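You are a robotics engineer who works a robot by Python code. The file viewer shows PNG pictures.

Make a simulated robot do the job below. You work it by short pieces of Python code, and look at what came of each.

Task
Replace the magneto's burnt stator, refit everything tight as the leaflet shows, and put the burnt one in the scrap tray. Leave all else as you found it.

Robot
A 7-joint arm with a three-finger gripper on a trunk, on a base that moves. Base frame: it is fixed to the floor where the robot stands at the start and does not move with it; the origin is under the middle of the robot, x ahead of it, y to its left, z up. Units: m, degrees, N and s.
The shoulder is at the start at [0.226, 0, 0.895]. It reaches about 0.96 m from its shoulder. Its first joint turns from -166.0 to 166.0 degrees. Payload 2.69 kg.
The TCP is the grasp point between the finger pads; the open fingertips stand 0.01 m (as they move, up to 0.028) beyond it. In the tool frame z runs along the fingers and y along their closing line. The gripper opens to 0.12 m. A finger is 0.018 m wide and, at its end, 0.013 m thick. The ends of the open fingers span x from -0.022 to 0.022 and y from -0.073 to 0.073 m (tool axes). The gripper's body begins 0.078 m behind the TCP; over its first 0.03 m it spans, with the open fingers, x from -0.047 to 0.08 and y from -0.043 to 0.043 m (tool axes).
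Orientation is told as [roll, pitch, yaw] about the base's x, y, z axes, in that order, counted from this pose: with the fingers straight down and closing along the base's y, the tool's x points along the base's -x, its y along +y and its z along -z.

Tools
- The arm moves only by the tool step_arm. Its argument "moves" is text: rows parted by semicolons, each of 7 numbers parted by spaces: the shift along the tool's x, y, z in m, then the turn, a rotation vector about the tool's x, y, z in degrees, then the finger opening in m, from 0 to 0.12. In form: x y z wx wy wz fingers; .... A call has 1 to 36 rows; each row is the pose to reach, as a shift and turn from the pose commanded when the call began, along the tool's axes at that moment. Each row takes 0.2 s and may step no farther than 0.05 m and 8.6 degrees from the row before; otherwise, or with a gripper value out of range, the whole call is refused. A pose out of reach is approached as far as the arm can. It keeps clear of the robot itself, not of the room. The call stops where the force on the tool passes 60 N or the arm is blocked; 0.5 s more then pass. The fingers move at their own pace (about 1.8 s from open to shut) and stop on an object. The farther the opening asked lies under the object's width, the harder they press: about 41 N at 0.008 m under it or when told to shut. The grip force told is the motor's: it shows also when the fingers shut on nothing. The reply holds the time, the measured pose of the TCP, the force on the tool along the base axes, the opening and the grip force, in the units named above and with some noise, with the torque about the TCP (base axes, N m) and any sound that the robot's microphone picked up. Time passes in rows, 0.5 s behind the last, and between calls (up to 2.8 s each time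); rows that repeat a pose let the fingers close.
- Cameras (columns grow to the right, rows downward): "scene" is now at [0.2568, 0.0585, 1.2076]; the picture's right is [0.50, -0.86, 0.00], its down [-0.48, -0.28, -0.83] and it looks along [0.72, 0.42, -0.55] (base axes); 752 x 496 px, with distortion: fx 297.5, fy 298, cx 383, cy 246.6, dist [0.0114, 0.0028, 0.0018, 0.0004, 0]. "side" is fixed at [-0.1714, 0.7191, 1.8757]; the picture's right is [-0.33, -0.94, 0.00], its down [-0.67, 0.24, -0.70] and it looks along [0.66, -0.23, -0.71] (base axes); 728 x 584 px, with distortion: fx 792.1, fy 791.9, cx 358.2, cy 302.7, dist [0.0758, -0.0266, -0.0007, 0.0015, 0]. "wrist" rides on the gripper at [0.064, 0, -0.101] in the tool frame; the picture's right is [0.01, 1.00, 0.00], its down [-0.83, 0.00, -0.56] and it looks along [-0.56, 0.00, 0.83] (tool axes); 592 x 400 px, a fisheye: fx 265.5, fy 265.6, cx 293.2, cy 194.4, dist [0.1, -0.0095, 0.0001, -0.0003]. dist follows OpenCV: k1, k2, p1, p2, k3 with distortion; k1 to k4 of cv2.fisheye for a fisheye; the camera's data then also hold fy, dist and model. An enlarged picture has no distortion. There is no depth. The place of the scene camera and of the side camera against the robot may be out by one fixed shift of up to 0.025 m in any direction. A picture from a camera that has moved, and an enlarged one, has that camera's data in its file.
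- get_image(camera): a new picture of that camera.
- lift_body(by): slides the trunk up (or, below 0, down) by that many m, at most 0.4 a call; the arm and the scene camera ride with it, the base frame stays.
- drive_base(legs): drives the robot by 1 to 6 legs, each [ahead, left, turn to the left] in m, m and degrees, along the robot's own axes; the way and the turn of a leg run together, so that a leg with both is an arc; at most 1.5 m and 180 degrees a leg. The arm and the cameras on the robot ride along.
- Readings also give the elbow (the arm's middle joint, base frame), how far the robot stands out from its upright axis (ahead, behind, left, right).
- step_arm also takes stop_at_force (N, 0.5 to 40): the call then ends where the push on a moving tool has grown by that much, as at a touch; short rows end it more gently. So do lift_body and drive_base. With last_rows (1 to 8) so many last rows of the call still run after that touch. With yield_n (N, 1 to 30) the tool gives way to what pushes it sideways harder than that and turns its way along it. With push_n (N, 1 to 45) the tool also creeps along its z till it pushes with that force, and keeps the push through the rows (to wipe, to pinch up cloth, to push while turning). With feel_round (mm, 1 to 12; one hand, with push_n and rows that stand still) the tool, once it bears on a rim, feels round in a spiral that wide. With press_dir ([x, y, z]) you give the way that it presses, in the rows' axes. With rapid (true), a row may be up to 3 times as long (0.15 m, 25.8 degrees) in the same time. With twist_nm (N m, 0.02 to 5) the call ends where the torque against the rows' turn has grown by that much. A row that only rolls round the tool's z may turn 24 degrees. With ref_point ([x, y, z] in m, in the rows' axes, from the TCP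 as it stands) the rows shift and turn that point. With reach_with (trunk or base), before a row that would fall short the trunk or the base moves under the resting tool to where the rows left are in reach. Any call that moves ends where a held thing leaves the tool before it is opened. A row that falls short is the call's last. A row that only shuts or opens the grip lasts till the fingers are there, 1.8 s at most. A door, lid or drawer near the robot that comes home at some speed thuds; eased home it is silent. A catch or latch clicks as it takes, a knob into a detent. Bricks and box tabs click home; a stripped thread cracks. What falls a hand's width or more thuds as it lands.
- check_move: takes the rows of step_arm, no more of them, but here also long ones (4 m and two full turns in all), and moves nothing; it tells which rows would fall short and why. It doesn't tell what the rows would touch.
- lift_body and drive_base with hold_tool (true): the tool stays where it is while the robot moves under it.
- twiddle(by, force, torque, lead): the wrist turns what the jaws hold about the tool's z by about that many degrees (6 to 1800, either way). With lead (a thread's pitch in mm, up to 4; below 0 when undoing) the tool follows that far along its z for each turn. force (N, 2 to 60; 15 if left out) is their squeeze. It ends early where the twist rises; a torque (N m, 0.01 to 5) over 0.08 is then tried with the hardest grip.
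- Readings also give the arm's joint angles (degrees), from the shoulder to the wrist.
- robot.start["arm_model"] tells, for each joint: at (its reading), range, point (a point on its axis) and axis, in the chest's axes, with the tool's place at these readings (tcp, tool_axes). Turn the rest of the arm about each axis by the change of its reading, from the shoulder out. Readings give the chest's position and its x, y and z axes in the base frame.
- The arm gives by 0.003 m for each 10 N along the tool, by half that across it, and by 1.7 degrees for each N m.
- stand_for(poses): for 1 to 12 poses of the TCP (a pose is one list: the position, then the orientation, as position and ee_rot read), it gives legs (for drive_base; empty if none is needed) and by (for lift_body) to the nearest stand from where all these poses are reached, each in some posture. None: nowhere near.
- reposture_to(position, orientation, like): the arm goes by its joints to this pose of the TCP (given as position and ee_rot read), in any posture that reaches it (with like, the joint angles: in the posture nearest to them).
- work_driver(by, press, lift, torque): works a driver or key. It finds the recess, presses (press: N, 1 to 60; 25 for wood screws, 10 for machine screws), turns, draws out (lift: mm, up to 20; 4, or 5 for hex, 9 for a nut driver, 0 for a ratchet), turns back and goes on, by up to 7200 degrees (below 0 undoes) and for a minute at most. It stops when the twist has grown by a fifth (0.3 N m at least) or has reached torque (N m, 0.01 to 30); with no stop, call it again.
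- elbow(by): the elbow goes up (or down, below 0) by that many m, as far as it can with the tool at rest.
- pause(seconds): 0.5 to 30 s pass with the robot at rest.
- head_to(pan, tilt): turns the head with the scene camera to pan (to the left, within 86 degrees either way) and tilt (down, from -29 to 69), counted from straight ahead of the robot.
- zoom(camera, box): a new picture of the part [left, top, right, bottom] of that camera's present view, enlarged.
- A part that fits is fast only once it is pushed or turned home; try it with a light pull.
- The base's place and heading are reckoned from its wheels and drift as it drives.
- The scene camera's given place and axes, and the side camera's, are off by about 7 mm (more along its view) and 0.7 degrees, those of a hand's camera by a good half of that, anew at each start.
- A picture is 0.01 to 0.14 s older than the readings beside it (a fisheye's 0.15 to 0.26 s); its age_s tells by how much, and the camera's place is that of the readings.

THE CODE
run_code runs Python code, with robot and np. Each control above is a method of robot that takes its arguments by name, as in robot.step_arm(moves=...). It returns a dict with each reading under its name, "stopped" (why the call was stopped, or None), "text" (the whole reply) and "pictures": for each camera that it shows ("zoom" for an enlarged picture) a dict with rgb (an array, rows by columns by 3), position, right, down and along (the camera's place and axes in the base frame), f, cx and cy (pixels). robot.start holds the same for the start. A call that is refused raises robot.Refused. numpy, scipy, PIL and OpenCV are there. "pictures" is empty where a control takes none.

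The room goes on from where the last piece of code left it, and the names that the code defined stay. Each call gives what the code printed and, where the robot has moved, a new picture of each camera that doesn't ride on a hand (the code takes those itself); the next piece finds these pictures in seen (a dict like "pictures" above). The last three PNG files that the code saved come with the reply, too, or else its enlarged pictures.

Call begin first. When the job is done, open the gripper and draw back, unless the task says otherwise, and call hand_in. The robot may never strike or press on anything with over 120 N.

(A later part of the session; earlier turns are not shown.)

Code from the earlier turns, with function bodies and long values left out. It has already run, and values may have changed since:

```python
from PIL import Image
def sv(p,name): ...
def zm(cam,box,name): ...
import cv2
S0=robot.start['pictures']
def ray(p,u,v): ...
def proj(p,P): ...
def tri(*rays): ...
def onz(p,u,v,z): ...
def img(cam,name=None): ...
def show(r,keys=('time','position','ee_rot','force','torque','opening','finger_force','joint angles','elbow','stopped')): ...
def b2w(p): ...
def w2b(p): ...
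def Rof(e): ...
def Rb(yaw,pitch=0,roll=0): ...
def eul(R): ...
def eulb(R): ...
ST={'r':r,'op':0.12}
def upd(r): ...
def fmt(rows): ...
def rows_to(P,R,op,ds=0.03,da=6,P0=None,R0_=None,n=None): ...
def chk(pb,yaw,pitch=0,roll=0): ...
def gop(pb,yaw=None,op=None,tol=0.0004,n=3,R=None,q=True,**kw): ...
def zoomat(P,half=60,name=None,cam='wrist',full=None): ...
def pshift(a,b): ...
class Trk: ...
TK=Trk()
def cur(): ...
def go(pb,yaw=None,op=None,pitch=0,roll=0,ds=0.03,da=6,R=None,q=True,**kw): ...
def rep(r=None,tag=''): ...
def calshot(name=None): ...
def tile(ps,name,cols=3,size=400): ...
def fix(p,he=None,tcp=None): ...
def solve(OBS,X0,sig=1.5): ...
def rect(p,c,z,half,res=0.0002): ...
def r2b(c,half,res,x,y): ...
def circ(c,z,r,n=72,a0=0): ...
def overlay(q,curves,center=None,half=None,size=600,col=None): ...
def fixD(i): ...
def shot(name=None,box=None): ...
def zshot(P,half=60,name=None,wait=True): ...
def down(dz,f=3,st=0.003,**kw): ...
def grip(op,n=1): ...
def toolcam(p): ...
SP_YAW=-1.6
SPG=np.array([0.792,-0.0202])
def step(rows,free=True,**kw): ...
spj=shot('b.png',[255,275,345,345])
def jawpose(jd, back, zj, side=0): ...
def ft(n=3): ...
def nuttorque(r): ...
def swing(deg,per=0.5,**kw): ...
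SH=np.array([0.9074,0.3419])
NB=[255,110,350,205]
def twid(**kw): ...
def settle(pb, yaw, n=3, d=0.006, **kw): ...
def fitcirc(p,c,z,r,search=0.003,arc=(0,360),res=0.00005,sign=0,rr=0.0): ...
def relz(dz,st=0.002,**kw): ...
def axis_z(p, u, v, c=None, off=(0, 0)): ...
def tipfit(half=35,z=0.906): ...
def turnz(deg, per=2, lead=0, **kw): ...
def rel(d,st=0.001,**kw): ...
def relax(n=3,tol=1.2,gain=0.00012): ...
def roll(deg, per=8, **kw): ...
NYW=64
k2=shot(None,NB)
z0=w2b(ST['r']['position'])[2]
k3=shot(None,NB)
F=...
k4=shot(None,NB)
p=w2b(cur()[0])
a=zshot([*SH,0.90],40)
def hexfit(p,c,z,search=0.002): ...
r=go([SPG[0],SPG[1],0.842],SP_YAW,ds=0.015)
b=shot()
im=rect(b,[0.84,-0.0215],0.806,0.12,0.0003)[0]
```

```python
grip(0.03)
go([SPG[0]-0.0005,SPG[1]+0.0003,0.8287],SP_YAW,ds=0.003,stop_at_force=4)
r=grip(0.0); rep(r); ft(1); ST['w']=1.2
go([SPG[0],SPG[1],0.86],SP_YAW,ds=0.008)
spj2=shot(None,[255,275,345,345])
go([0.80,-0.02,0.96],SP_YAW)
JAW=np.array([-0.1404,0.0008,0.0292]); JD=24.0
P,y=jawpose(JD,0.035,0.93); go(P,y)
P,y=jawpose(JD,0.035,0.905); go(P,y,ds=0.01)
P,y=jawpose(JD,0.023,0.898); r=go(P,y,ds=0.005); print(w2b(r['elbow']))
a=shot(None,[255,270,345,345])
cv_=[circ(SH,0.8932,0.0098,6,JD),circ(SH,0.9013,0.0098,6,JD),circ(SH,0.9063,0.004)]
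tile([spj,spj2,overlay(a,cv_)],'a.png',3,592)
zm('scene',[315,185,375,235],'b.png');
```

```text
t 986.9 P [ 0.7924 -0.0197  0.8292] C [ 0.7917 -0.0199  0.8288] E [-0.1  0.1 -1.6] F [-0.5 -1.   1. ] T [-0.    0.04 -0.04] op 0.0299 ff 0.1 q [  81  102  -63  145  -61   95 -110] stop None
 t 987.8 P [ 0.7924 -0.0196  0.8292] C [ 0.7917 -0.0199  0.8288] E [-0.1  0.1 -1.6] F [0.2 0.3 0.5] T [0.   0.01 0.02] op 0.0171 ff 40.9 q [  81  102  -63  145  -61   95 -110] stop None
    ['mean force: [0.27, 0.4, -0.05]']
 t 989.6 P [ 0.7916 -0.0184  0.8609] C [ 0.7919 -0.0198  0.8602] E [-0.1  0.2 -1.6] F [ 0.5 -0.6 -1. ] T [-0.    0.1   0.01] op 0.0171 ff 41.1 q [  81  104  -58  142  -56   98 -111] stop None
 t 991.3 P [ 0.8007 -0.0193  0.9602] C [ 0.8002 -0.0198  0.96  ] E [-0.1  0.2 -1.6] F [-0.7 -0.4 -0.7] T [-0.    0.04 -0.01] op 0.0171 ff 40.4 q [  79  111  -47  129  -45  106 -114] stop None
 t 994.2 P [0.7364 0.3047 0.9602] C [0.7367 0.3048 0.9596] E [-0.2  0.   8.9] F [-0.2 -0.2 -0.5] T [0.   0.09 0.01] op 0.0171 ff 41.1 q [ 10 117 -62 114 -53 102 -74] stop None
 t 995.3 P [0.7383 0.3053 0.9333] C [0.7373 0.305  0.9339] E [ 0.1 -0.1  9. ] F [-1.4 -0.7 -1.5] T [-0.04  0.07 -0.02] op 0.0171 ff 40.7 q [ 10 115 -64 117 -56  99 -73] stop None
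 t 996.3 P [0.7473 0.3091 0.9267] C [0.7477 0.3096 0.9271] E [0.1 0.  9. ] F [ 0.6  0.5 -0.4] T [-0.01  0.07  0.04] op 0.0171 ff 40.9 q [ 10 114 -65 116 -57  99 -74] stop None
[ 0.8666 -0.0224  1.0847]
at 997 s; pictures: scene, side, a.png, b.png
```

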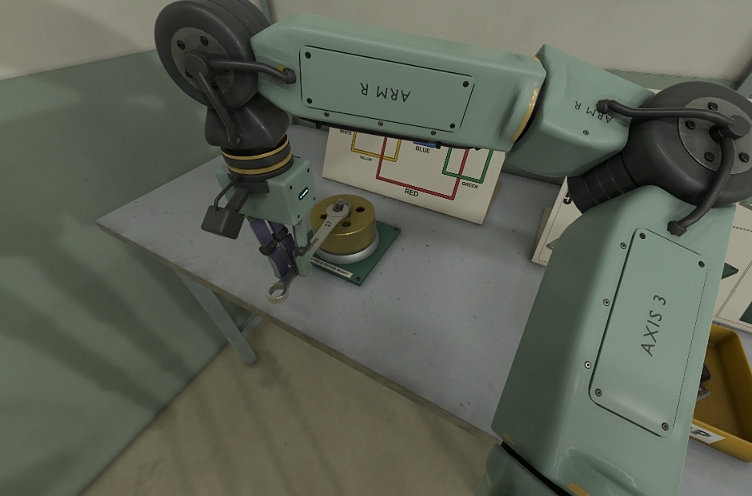

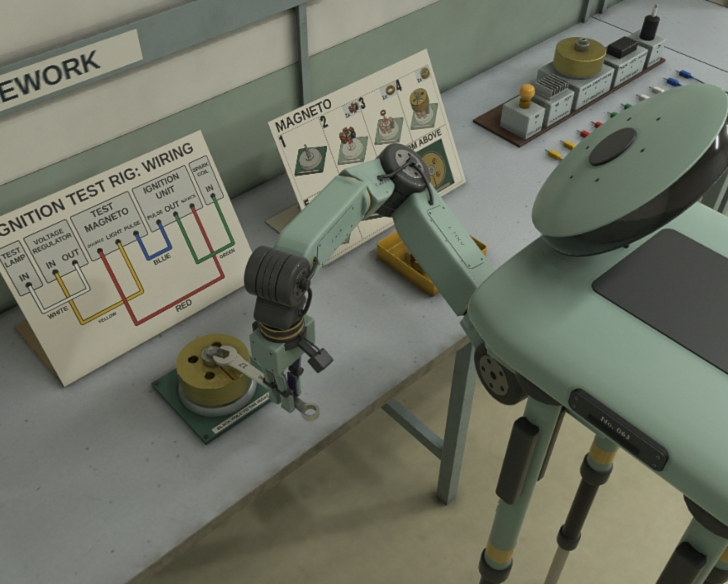

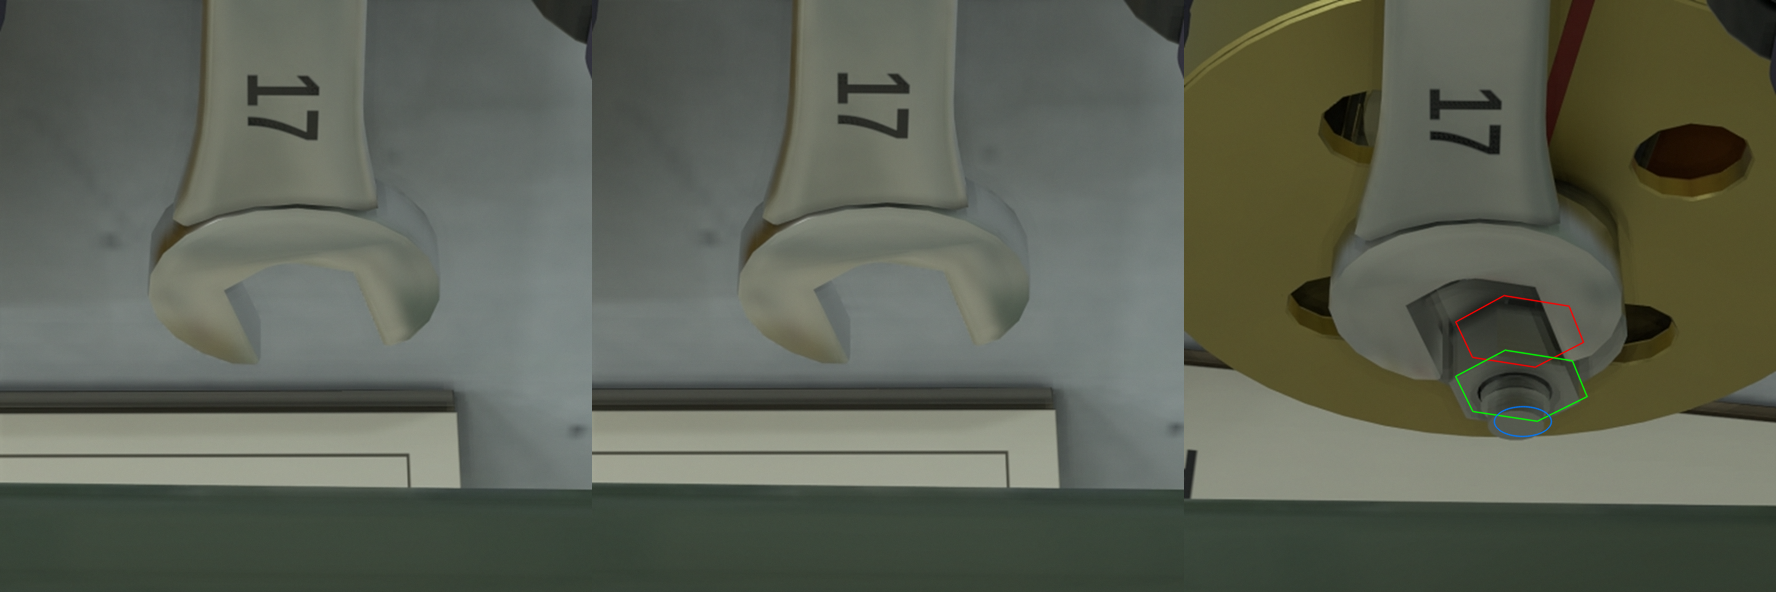

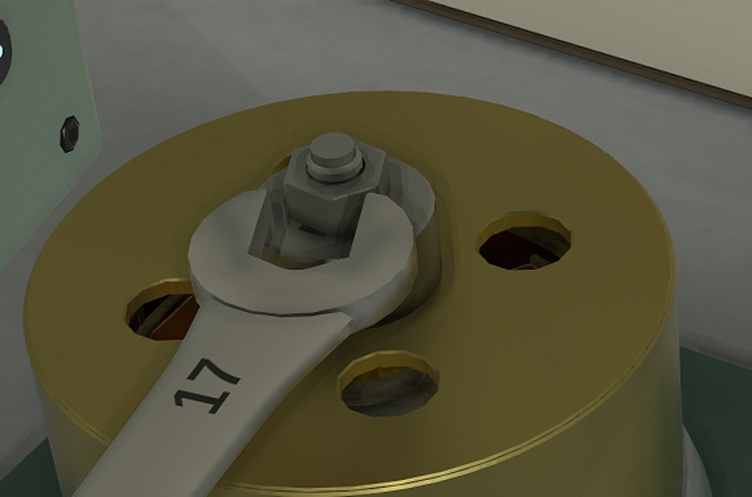

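```python
P,y=jawpose(JD,0.022,0.8946,-0.0009); r=go(P,y,ds=0.001); print(ft(2))
P,y=jawpose(JD,0.010,0.8946,-0.0009); r=go(P,y,ds=0.001,stop_at_force=4); print(ft(2))
if not r['stopped']:
    P,y=jawpose(JD,-0.0005,0.8946,-0.0009); r=go(P,y,ds=0.001,stop_at_force=4); print(ft(2))
a=shot('a.png',[255,270,345,345]); zm('side',[180,330,250,390],'b.png');
```

```text
t 998.0 P [0.7469 0.3092 0.9236] C [0.7487 0.3093 0.9238] E [ 0.1 -0.1  9. ] F [-0.7 -0.1 -1.5] T [-0.01  0.09 -0.02] op 0.0171 ff 40.6 q [ 10 114 -66 117 -57  99 -74] stop None
(array([ 0.0009, -0.0111, -1.39  ]), array([-0.0228,  0.0633,  0.01  ]))
 t 1001.9 P [0.7596 0.312  0.9228] C [0.76   0.3139 0.9236] E [0.1 0.  9. ] F [-0.2  0.4 -2.1] T [-0.01  0.07 -0.03] op 0.0171 ff 40.7 q [ 10 114 -66 115 -58  99 -76] stop None
(array([ 0.0162,  0.0528, -1.225 ]), array([-0.0291,  0.0875,  0.01  ]))
 t 1005.5 P [0.7686 0.319  0.924 ] C [0.7695 0.3186 0.9238] E [0.  0.1 8.9] F [-1.6 -1.2 -1.8] T [-0.01  0.12 -0.06] op 0.0171 ff 41.0 q [  9 113 -67 113 -59 100 -77] stop None
(array([-2.5002, -1.0318, -1.58  ]), array([-0.0277,  0.1571, -0.055 ]))
at 1007 s; pictures: scene, side, a.png, b.png
```

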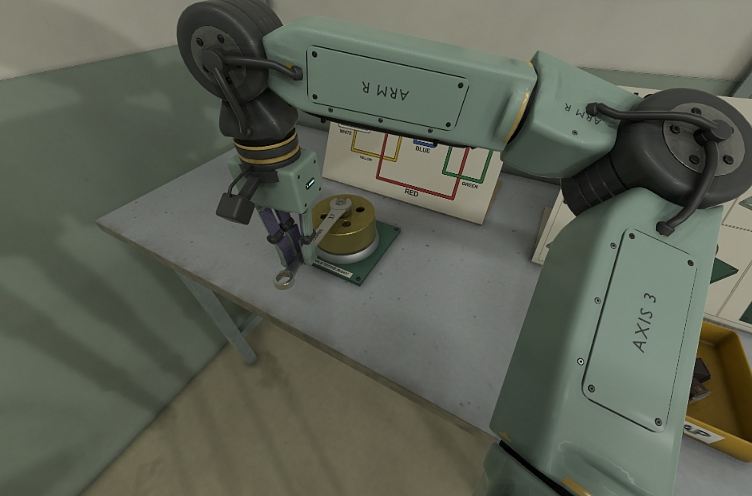

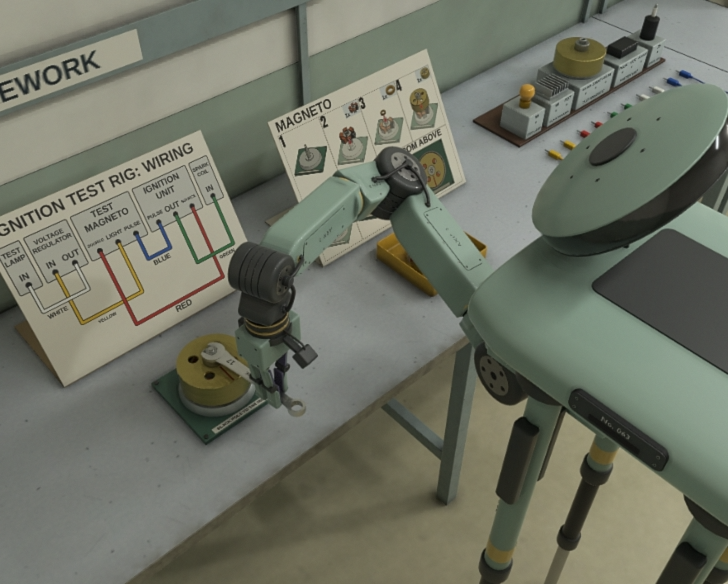

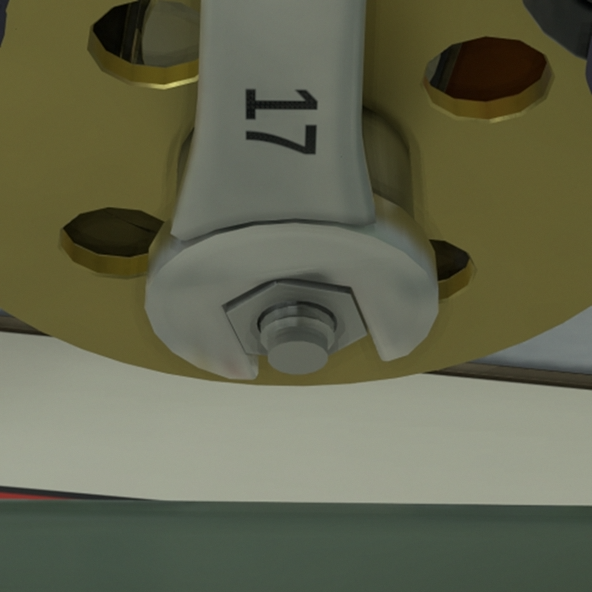

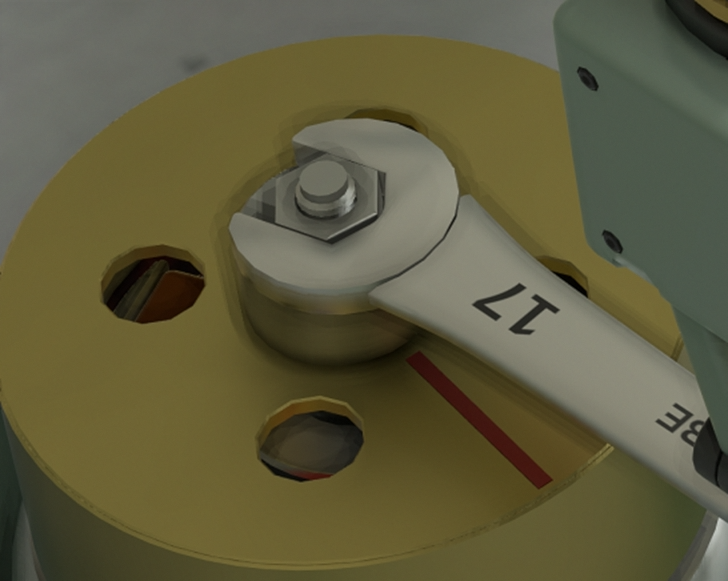

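```python
rel([0,0,-0.0005],0.0005)
tot=0
for i in range(24):
    d=2.0 if i<10 else 1.5
    r=swing(-d,0.5); tot+=d; r2=upd(robot.pause(seconds=0.5))
    tq=nuttorque(r2); print(tot,'yaw',np.round(eulb(Rof(r2['ee_rot'])),1),'F',np.round(w2b(r2['mean force']),1),'T',np.round(w2b(r2['torque']),2),'nut',round(tq,2),'op',r2['opening'],r['stopped'],[l for l in (r['text']+'\n'+r2['text']).split('\n') if 'sound' in l])
    if abs(tq)>2.2 or r['stopped'] or tot>=33: break
a=shot('a.png',[255,270,345,345]); zm('scene',[315,185,375,235],'b.png');
```

```text
2.0 yaw [-0.2 -0.3  7.2] F [-4.7 -3.5  0.5] T [-0.06 -0.01  0.01] nut 0.41 op 0.0171 None []
4.0 yaw [-0.2 -0.1  5.4] F [-4.3 -5.4 -0.7] T [-0.06  0.1   0.13] nut 0.81 op 0.0171 None []
6.0 yaw [-0.2  0.   3.3] F [-2.5 -5.6 -0.3] T [-0.01  0.01  0.18] nut 0.93 op 0.0171 None []
8.0 yaw [-0.4  0.1  1.7] F [-4.6 -6.5 -0.6] T [-0.19  0.03  0.18] nut 1.06 op 0.0171 None []
10.0 yaw [-0.4 -0.2 -0.3] F [-2.5 -7.2 -0.3] T [-0.13  0.06  0.22] nut 1.23 op 0.0171 None []
12.0 yaw [-0.3 -0.1 -2.6] F [-3.7 -6.5 -0.5] T [-0.13  0.04  0.18] nut 1.1 op 0.0171 None []
14.0 yaw [-0.4  0.2 -4.3] F [-3.7 -8.3 -1.9] T [-0.2   0.04  0.31] nut 1.51 op 0.0171 None []
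16.0 yaw [-0.6  0.  -6.1] F [-4.4 -9.3 -0.7] T [-0.07  0.12  0.31] nut 1.67 op 0.0171 None []
18.0 yaw [-0.3 -0.2 -7.9] F [-6.1 -9.8  0.1] T [-0.29  0.06  0.46] nut 1.93 op 0.0171 None []
20.0 yaw [ -0.5  -0.3 -10. ] F [ -5.4 -10.6  -0.7] T [-0.27  0.06  0.46] nut 2.05 op 0.0171 None []
21.5 yaw [ -0.4  -0.2 -11.6] F [ -4.7 -10.5  -0.7] T [-0.25  0.09  0.43] nut 2.0 op 0.0171 None []
23.0 yaw [ -0.5  -0.4 -12.6] F [ -5.5 -10.3  -0.3] T [-0.24  0.07  0.43] nut 2.01 op 0.0171 None []
24.5 yaw [ -0.5   0.  -14.5] F [ -6.9 -10.1  -1.4] T [-0.24  0.15  0.4 ] nut 2.01 op 0.0171 None []
26.0 yaw [ -0.7   0.1 -15.5] F [ -8.5 -14.6   0.4] T [-0.4   0.24  0.65] nut 2.93 op 0.0171 None []
at 1029 s; pictures: scene, side, a.png, b.png
```

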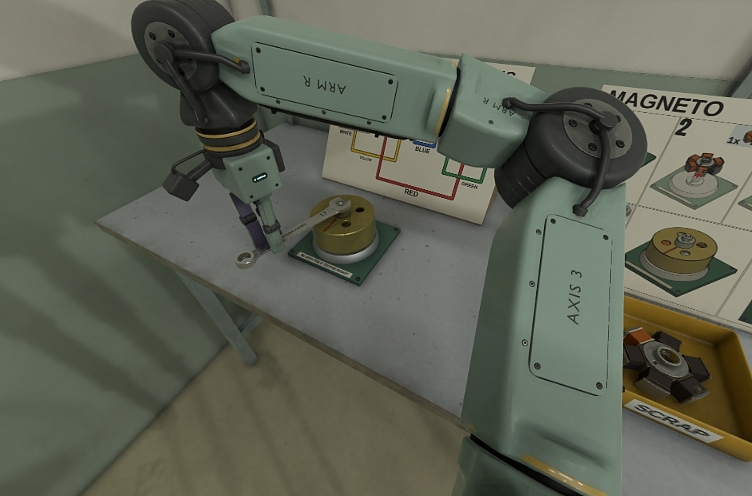

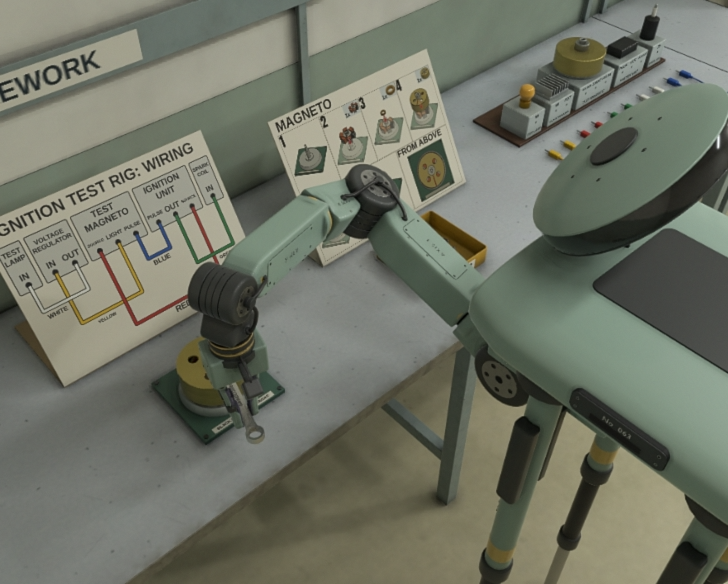

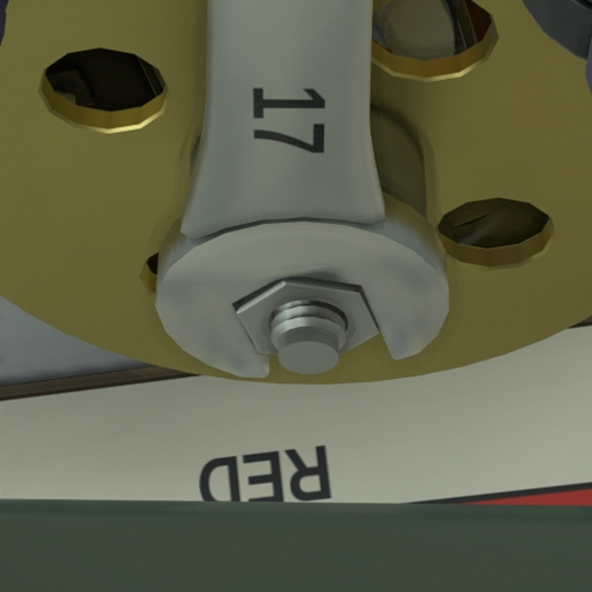

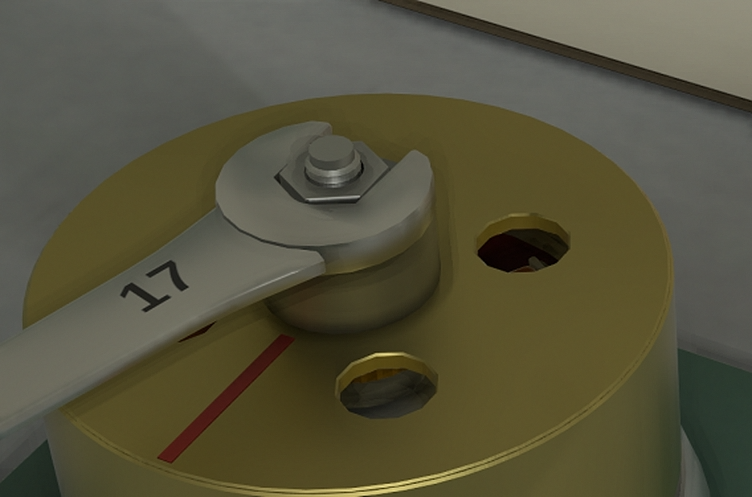

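```python
for i in range(4):
    r=swing(0.6,0.3); r2=upd(robot.pause(seconds=0.5)); tq=nuttorque(r2); print(np.round(w2b(r2['mean force']),1),round(tq,2))
    if tq<0.35: break
p,R=cur(); yaw=eulb(R)[2]; a_=np.radians(yaw+15+1); 
r=rel([-0.026*np.cos(a_),-0.026*np.sin(a_),0.0005],0.0015); rep(r)
a=shot('a.png',[255,270,345,345]); zm('scene',[315,185,375,235],'b.png');
```

```text
[ -9.9 -13.7   0. ] 2.62
[-7.3 -8.6 -1.2] 1.63
[-7.4 -6.3 -1. ] 1.19
[-5.8 -2.2 -0.3] 0.45
 t 1037.4 P [0.7466 0.3758 0.9225] C [0.746  0.3755 0.9238] E [  0.1  -0.2 -14.4] F [ 0.3  0.5 -2.1] T [-0.01  0.08 -0.01] op 0.0171 ff 41.4 q [ -2 113 -70 107 -62 100 -50] stop None
at 1038 s; pictures: scene, side, a.png, b.png
```

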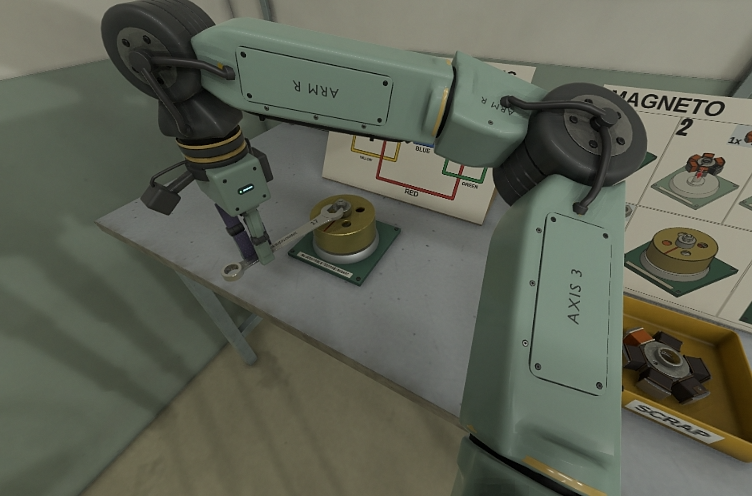

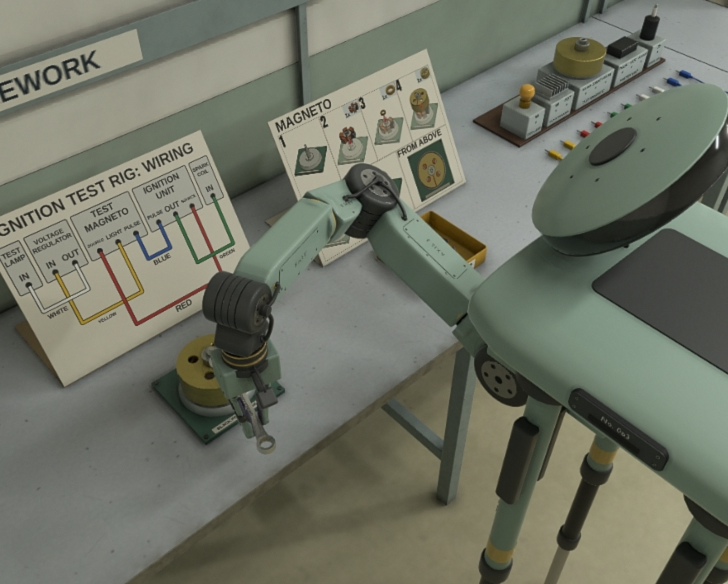

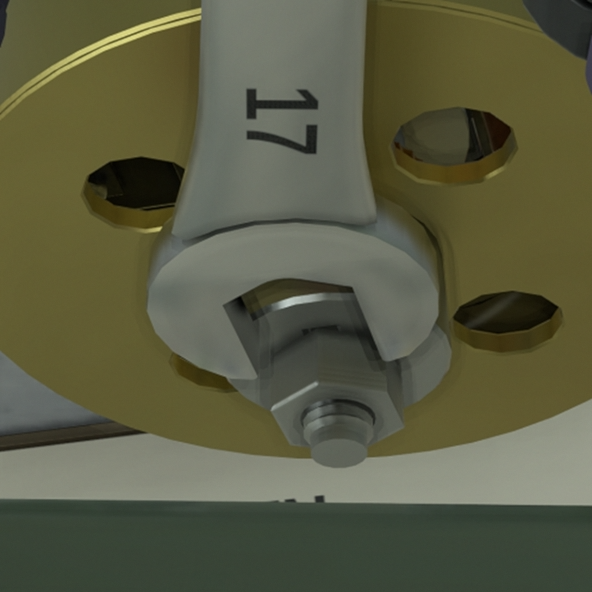

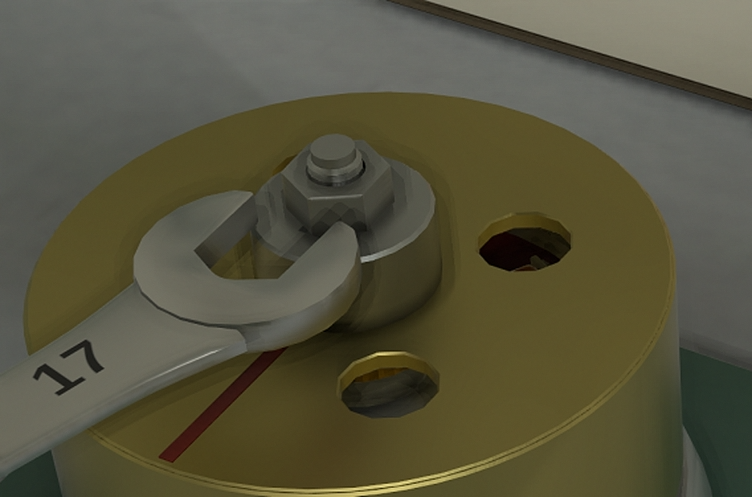

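```python
pb=w2b(cur()[0]); go(pb+[-0.005,0,0.035])
go([SPG[0]+0.005,SPG[1]+0.03,0.95],SP_YAW)
go([SPG[0],SPG[1],0.86],SP_YAW)
go([SPG[0],SPG[1],0.836],SP_YAW,ds=0.008)
r=go([SPG[0],SPG[1],0.8285],SP_YAW,ds=0.001,stop_at_force=3)
F,T=ft(2); print(F,T)
grip(0.035); ST['w']=0
go([SPG[0],SPG[1],0.89],SP_YAW,ds=0.015)
sp3=shot()
go([0.85,0.15,0.98],0,op=0.12)
go([*SH,0.98],0)
fin=zshot([*SH,0.87],100)
tile([sp3,fin,rect(fin,SH,0.9013,0.02,0.00007)[0]],'a.png',3,592)
```

```text
t 1038.6 P [0.7391 0.3754 0.9578] C [0.7403 0.3755 0.9584] E [ -0.1  -0.2 -14.6] F [-0.8 -0.2 -1.7] T [-0.01  0.08  0.01] op 0.0171 ff 41.4 q [ -3 116 -68 103 -59 103 -50] stop None
 t 1041.6 P [0.7974 0.0102 0.949 ] C [0.7972 0.01   0.9495] E [ 0.   0.  -1.6] F [ 0.   0.1 -1.5] T [-0.    0.12 -0.04] op 0.0171 ff 40.9 q [  70  107  -47  131  -47  107 -104] stop None
 t 1042.7 P [ 0.7923 -0.0199  0.8616] C [ 0.7921 -0.0201  0.8606] E [ 0.   0.  -1.6] F [-0.7  0.1 -2.1] T [0.01 0.04 0.  ] op 0.0171 ff 40.6 q [  81  104  -58  142  -56   98 -111] stop None
 t 1043.8 P [ 0.7925 -0.0196  0.8349] C [ 0.7922 -0.02    0.8357] E [-0.1  0.  -1.6] F [-0.1  0.9 -0.5] T [0.03 0.04 0.  ] op 0.0171 ff 41.1 q [  81  103  -62  144  -60   96 -111] stop None
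 t 1045.7 P [ 0.7927 -0.0191  0.8285] C [ 0.7922 -0.02    0.8285] E [-0.1  0.  -1.6] F [ 1.  -0.2 -0.9] T [0.04 0.1  0.01] op 0.0171 ff 40.7 q [  81  102  -63  145  -61   95 -110] stop None
[-0.2237 -0.1247 -1.37  ] [-0.0078  0.0734  0.025 ]
 t 1048.7 P [ 0.7914 -0.0196  0.8907] C [ 0.7919 -0.0201  0.8902] E [-0.1  0.  -1.6] F [1.3 1.2 0.7] T [ 0.   -0.02 -0.03] op 0.0351 ff 0.1 q [  81  106  -54  139  -52  100 -112] stop None
 t 1051.1 P [0.8515 0.1486 0.9794] C [0.8505 0.1497 0.9798] E [-0.4  0.2  0.1] F [ 0.1 -0.4 -0.1] T [-0.02  0.01  0.04] op 0.1201 ff 0.0 q [ 43 118 -58 114 -50 104 -96] stop None
 t 1052.9 P [0.9083 0.3421 0.9825] C [0.9077 0.3419 0.9808] E [-0.4  0.2  0.1] F [ 0.  -0.8  0.3] T [ 0.01 -0.04 -0.03] op 0.1201 ff 0.0 q [  6 118 -75  85 -62 106 -93] stop None
at 1053 s; pictures: scene, side, a.png
```

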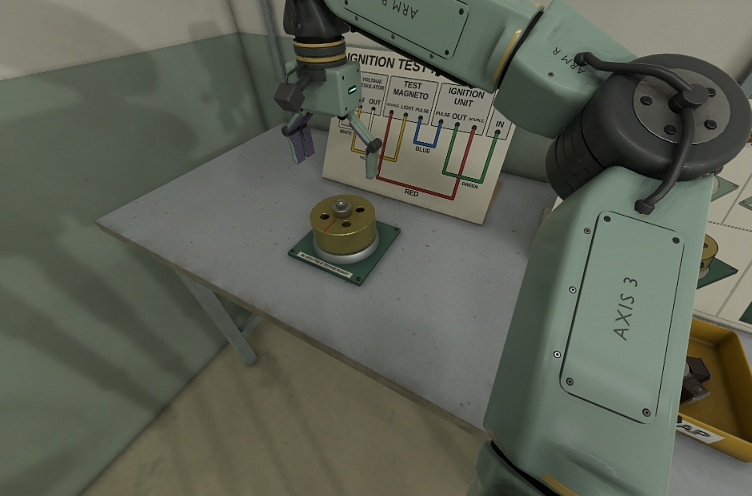

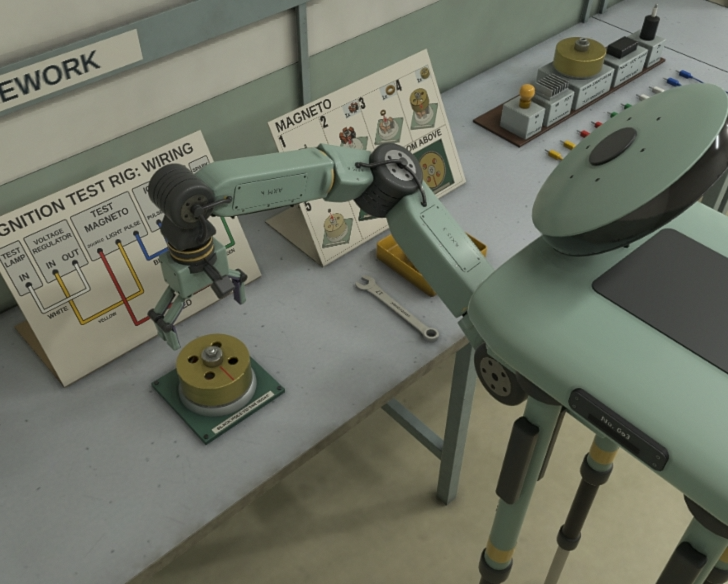

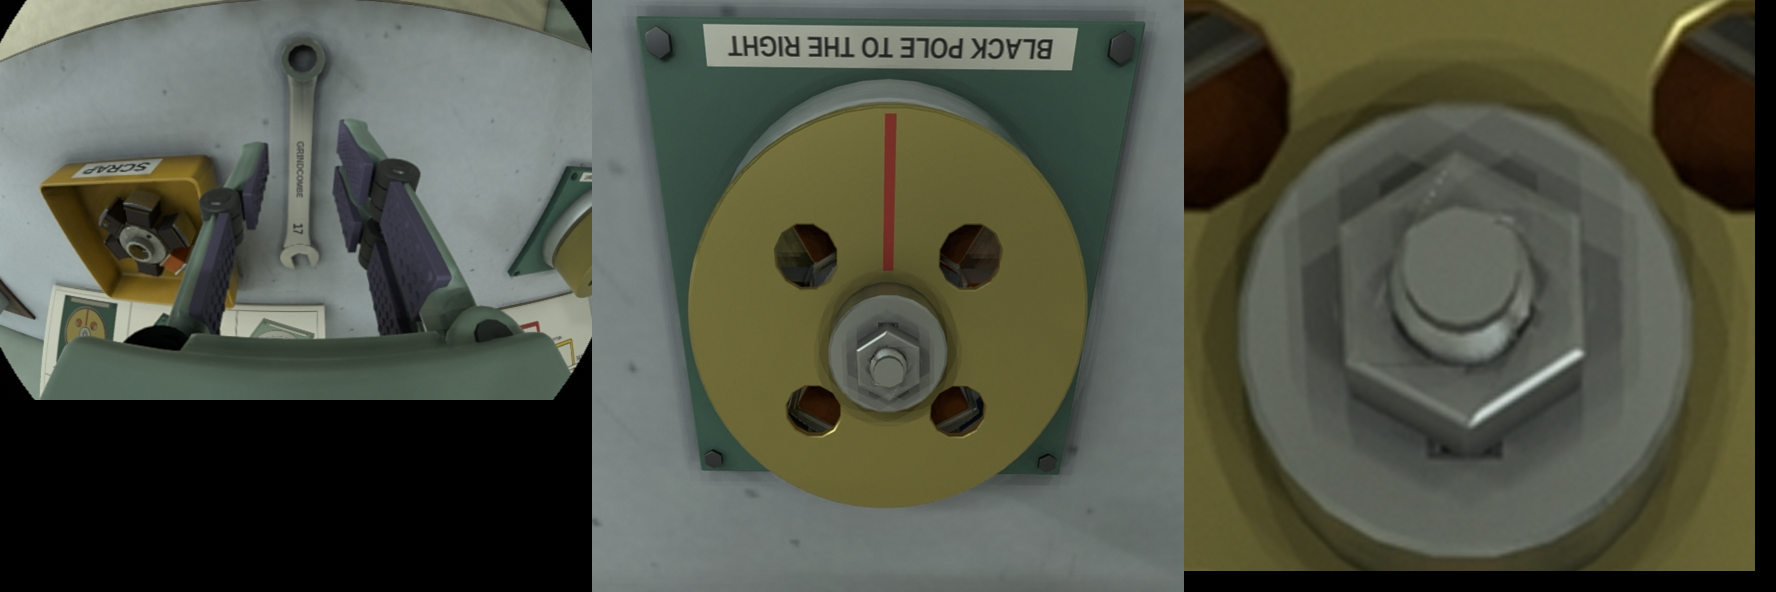

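```python
r=upd(robot.lift_body(by=0.06)); TK.reset(r)
r=go([0.64,0.40,1.10],0)
r=upd(robot.drive_base(legs=[[-0.25,0,0]])); rep(r)
e=img('side')
tile([S0['side'],e],'a.png',2,728)
zm('side',[140,320,300,450],'b.png'); zm('side',[340,170,570,350],'c.png');
```

```text
t 1057.1 P [0.6397 0.4008 1.0994] C [0.6398 0.4005 1.0994] E [-0.  -0.3  0. ] F [ 0.5 -0.3  0.2] T [ 0.03 -0.05 -0.01] op 0.1201 ff 0.2 q [-19 122 -62  94 -54 111 -52] stop None
 t 1058.7 P [0.3882 0.401  1.0989] C [0.6398 0.4005 1.0994] E [ 0.1 -0.4  0. ] F [0.4 0.1 0.2] T [-0.   -0.06  0.  ] op 0.1201 ff 0.1 q [-18 122 -62  94 -54 111 -52] stop None
at 1059 s; pictures: scene, side, a.png, b.png, c.png
```

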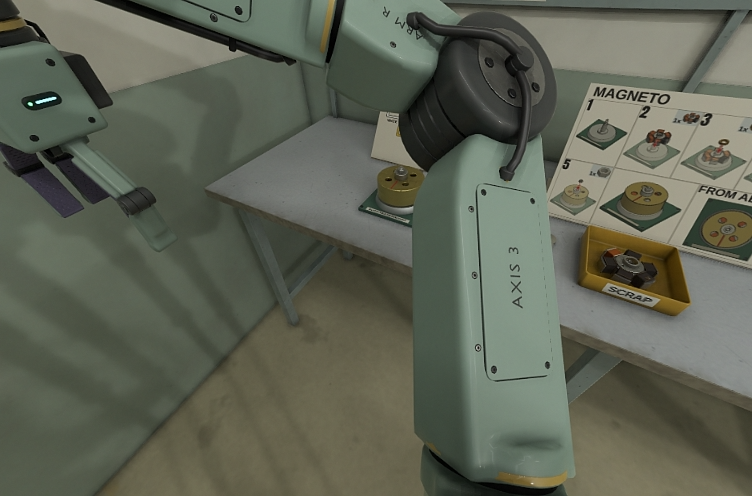

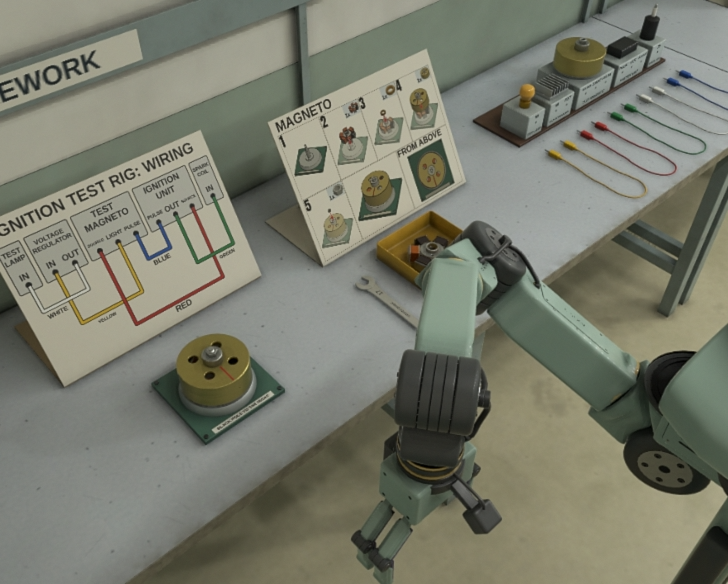

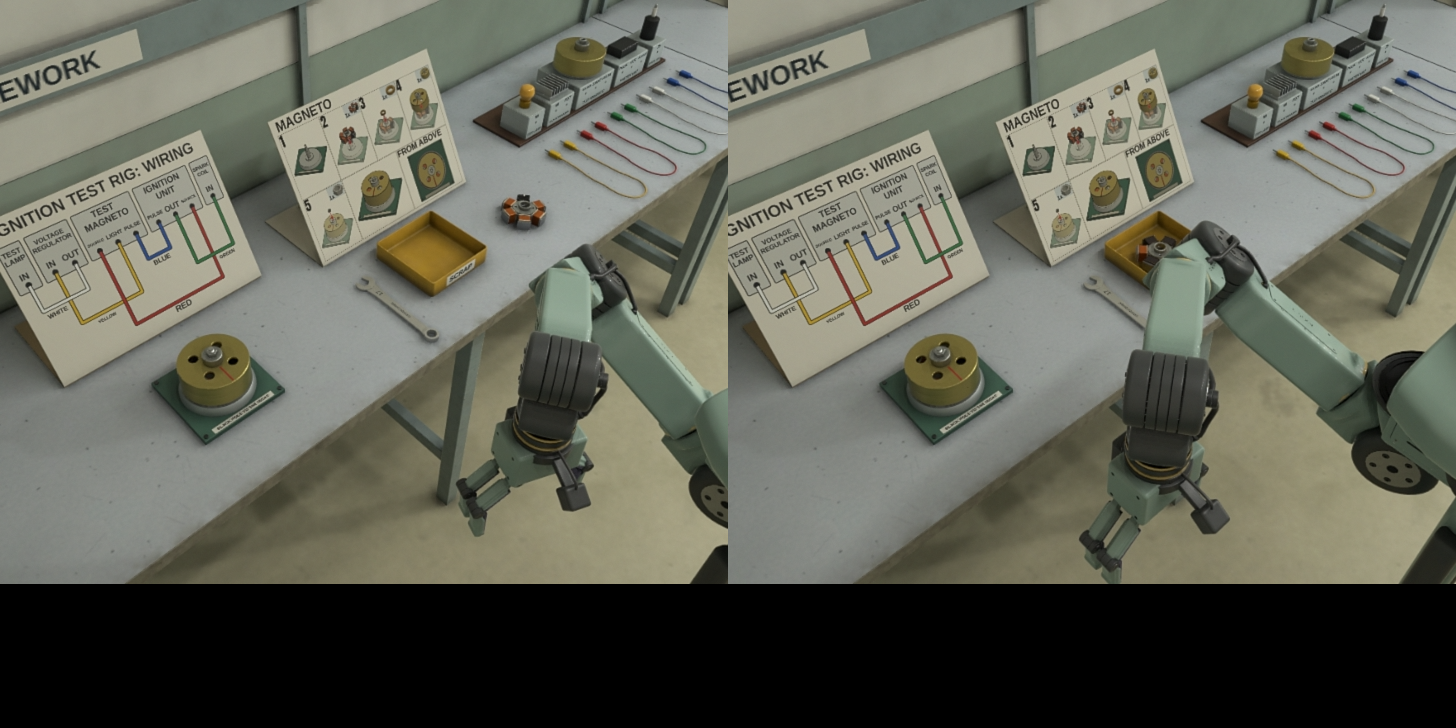

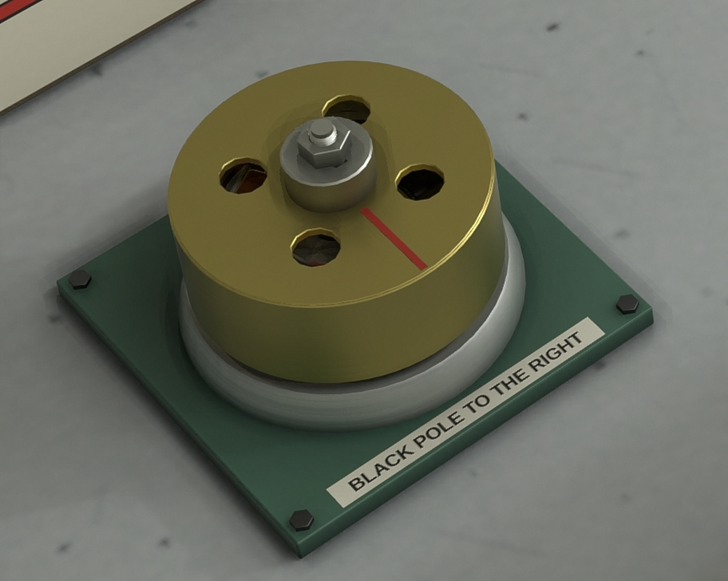

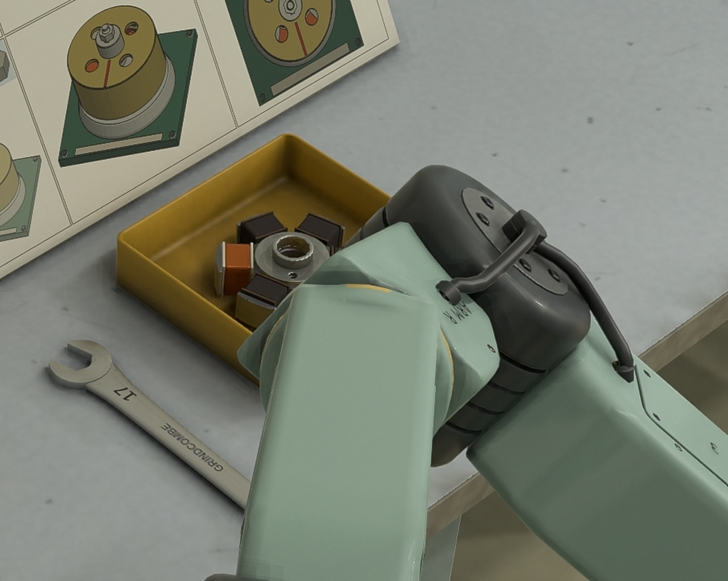

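Request:
hand_in()

```text
Handed in.
```

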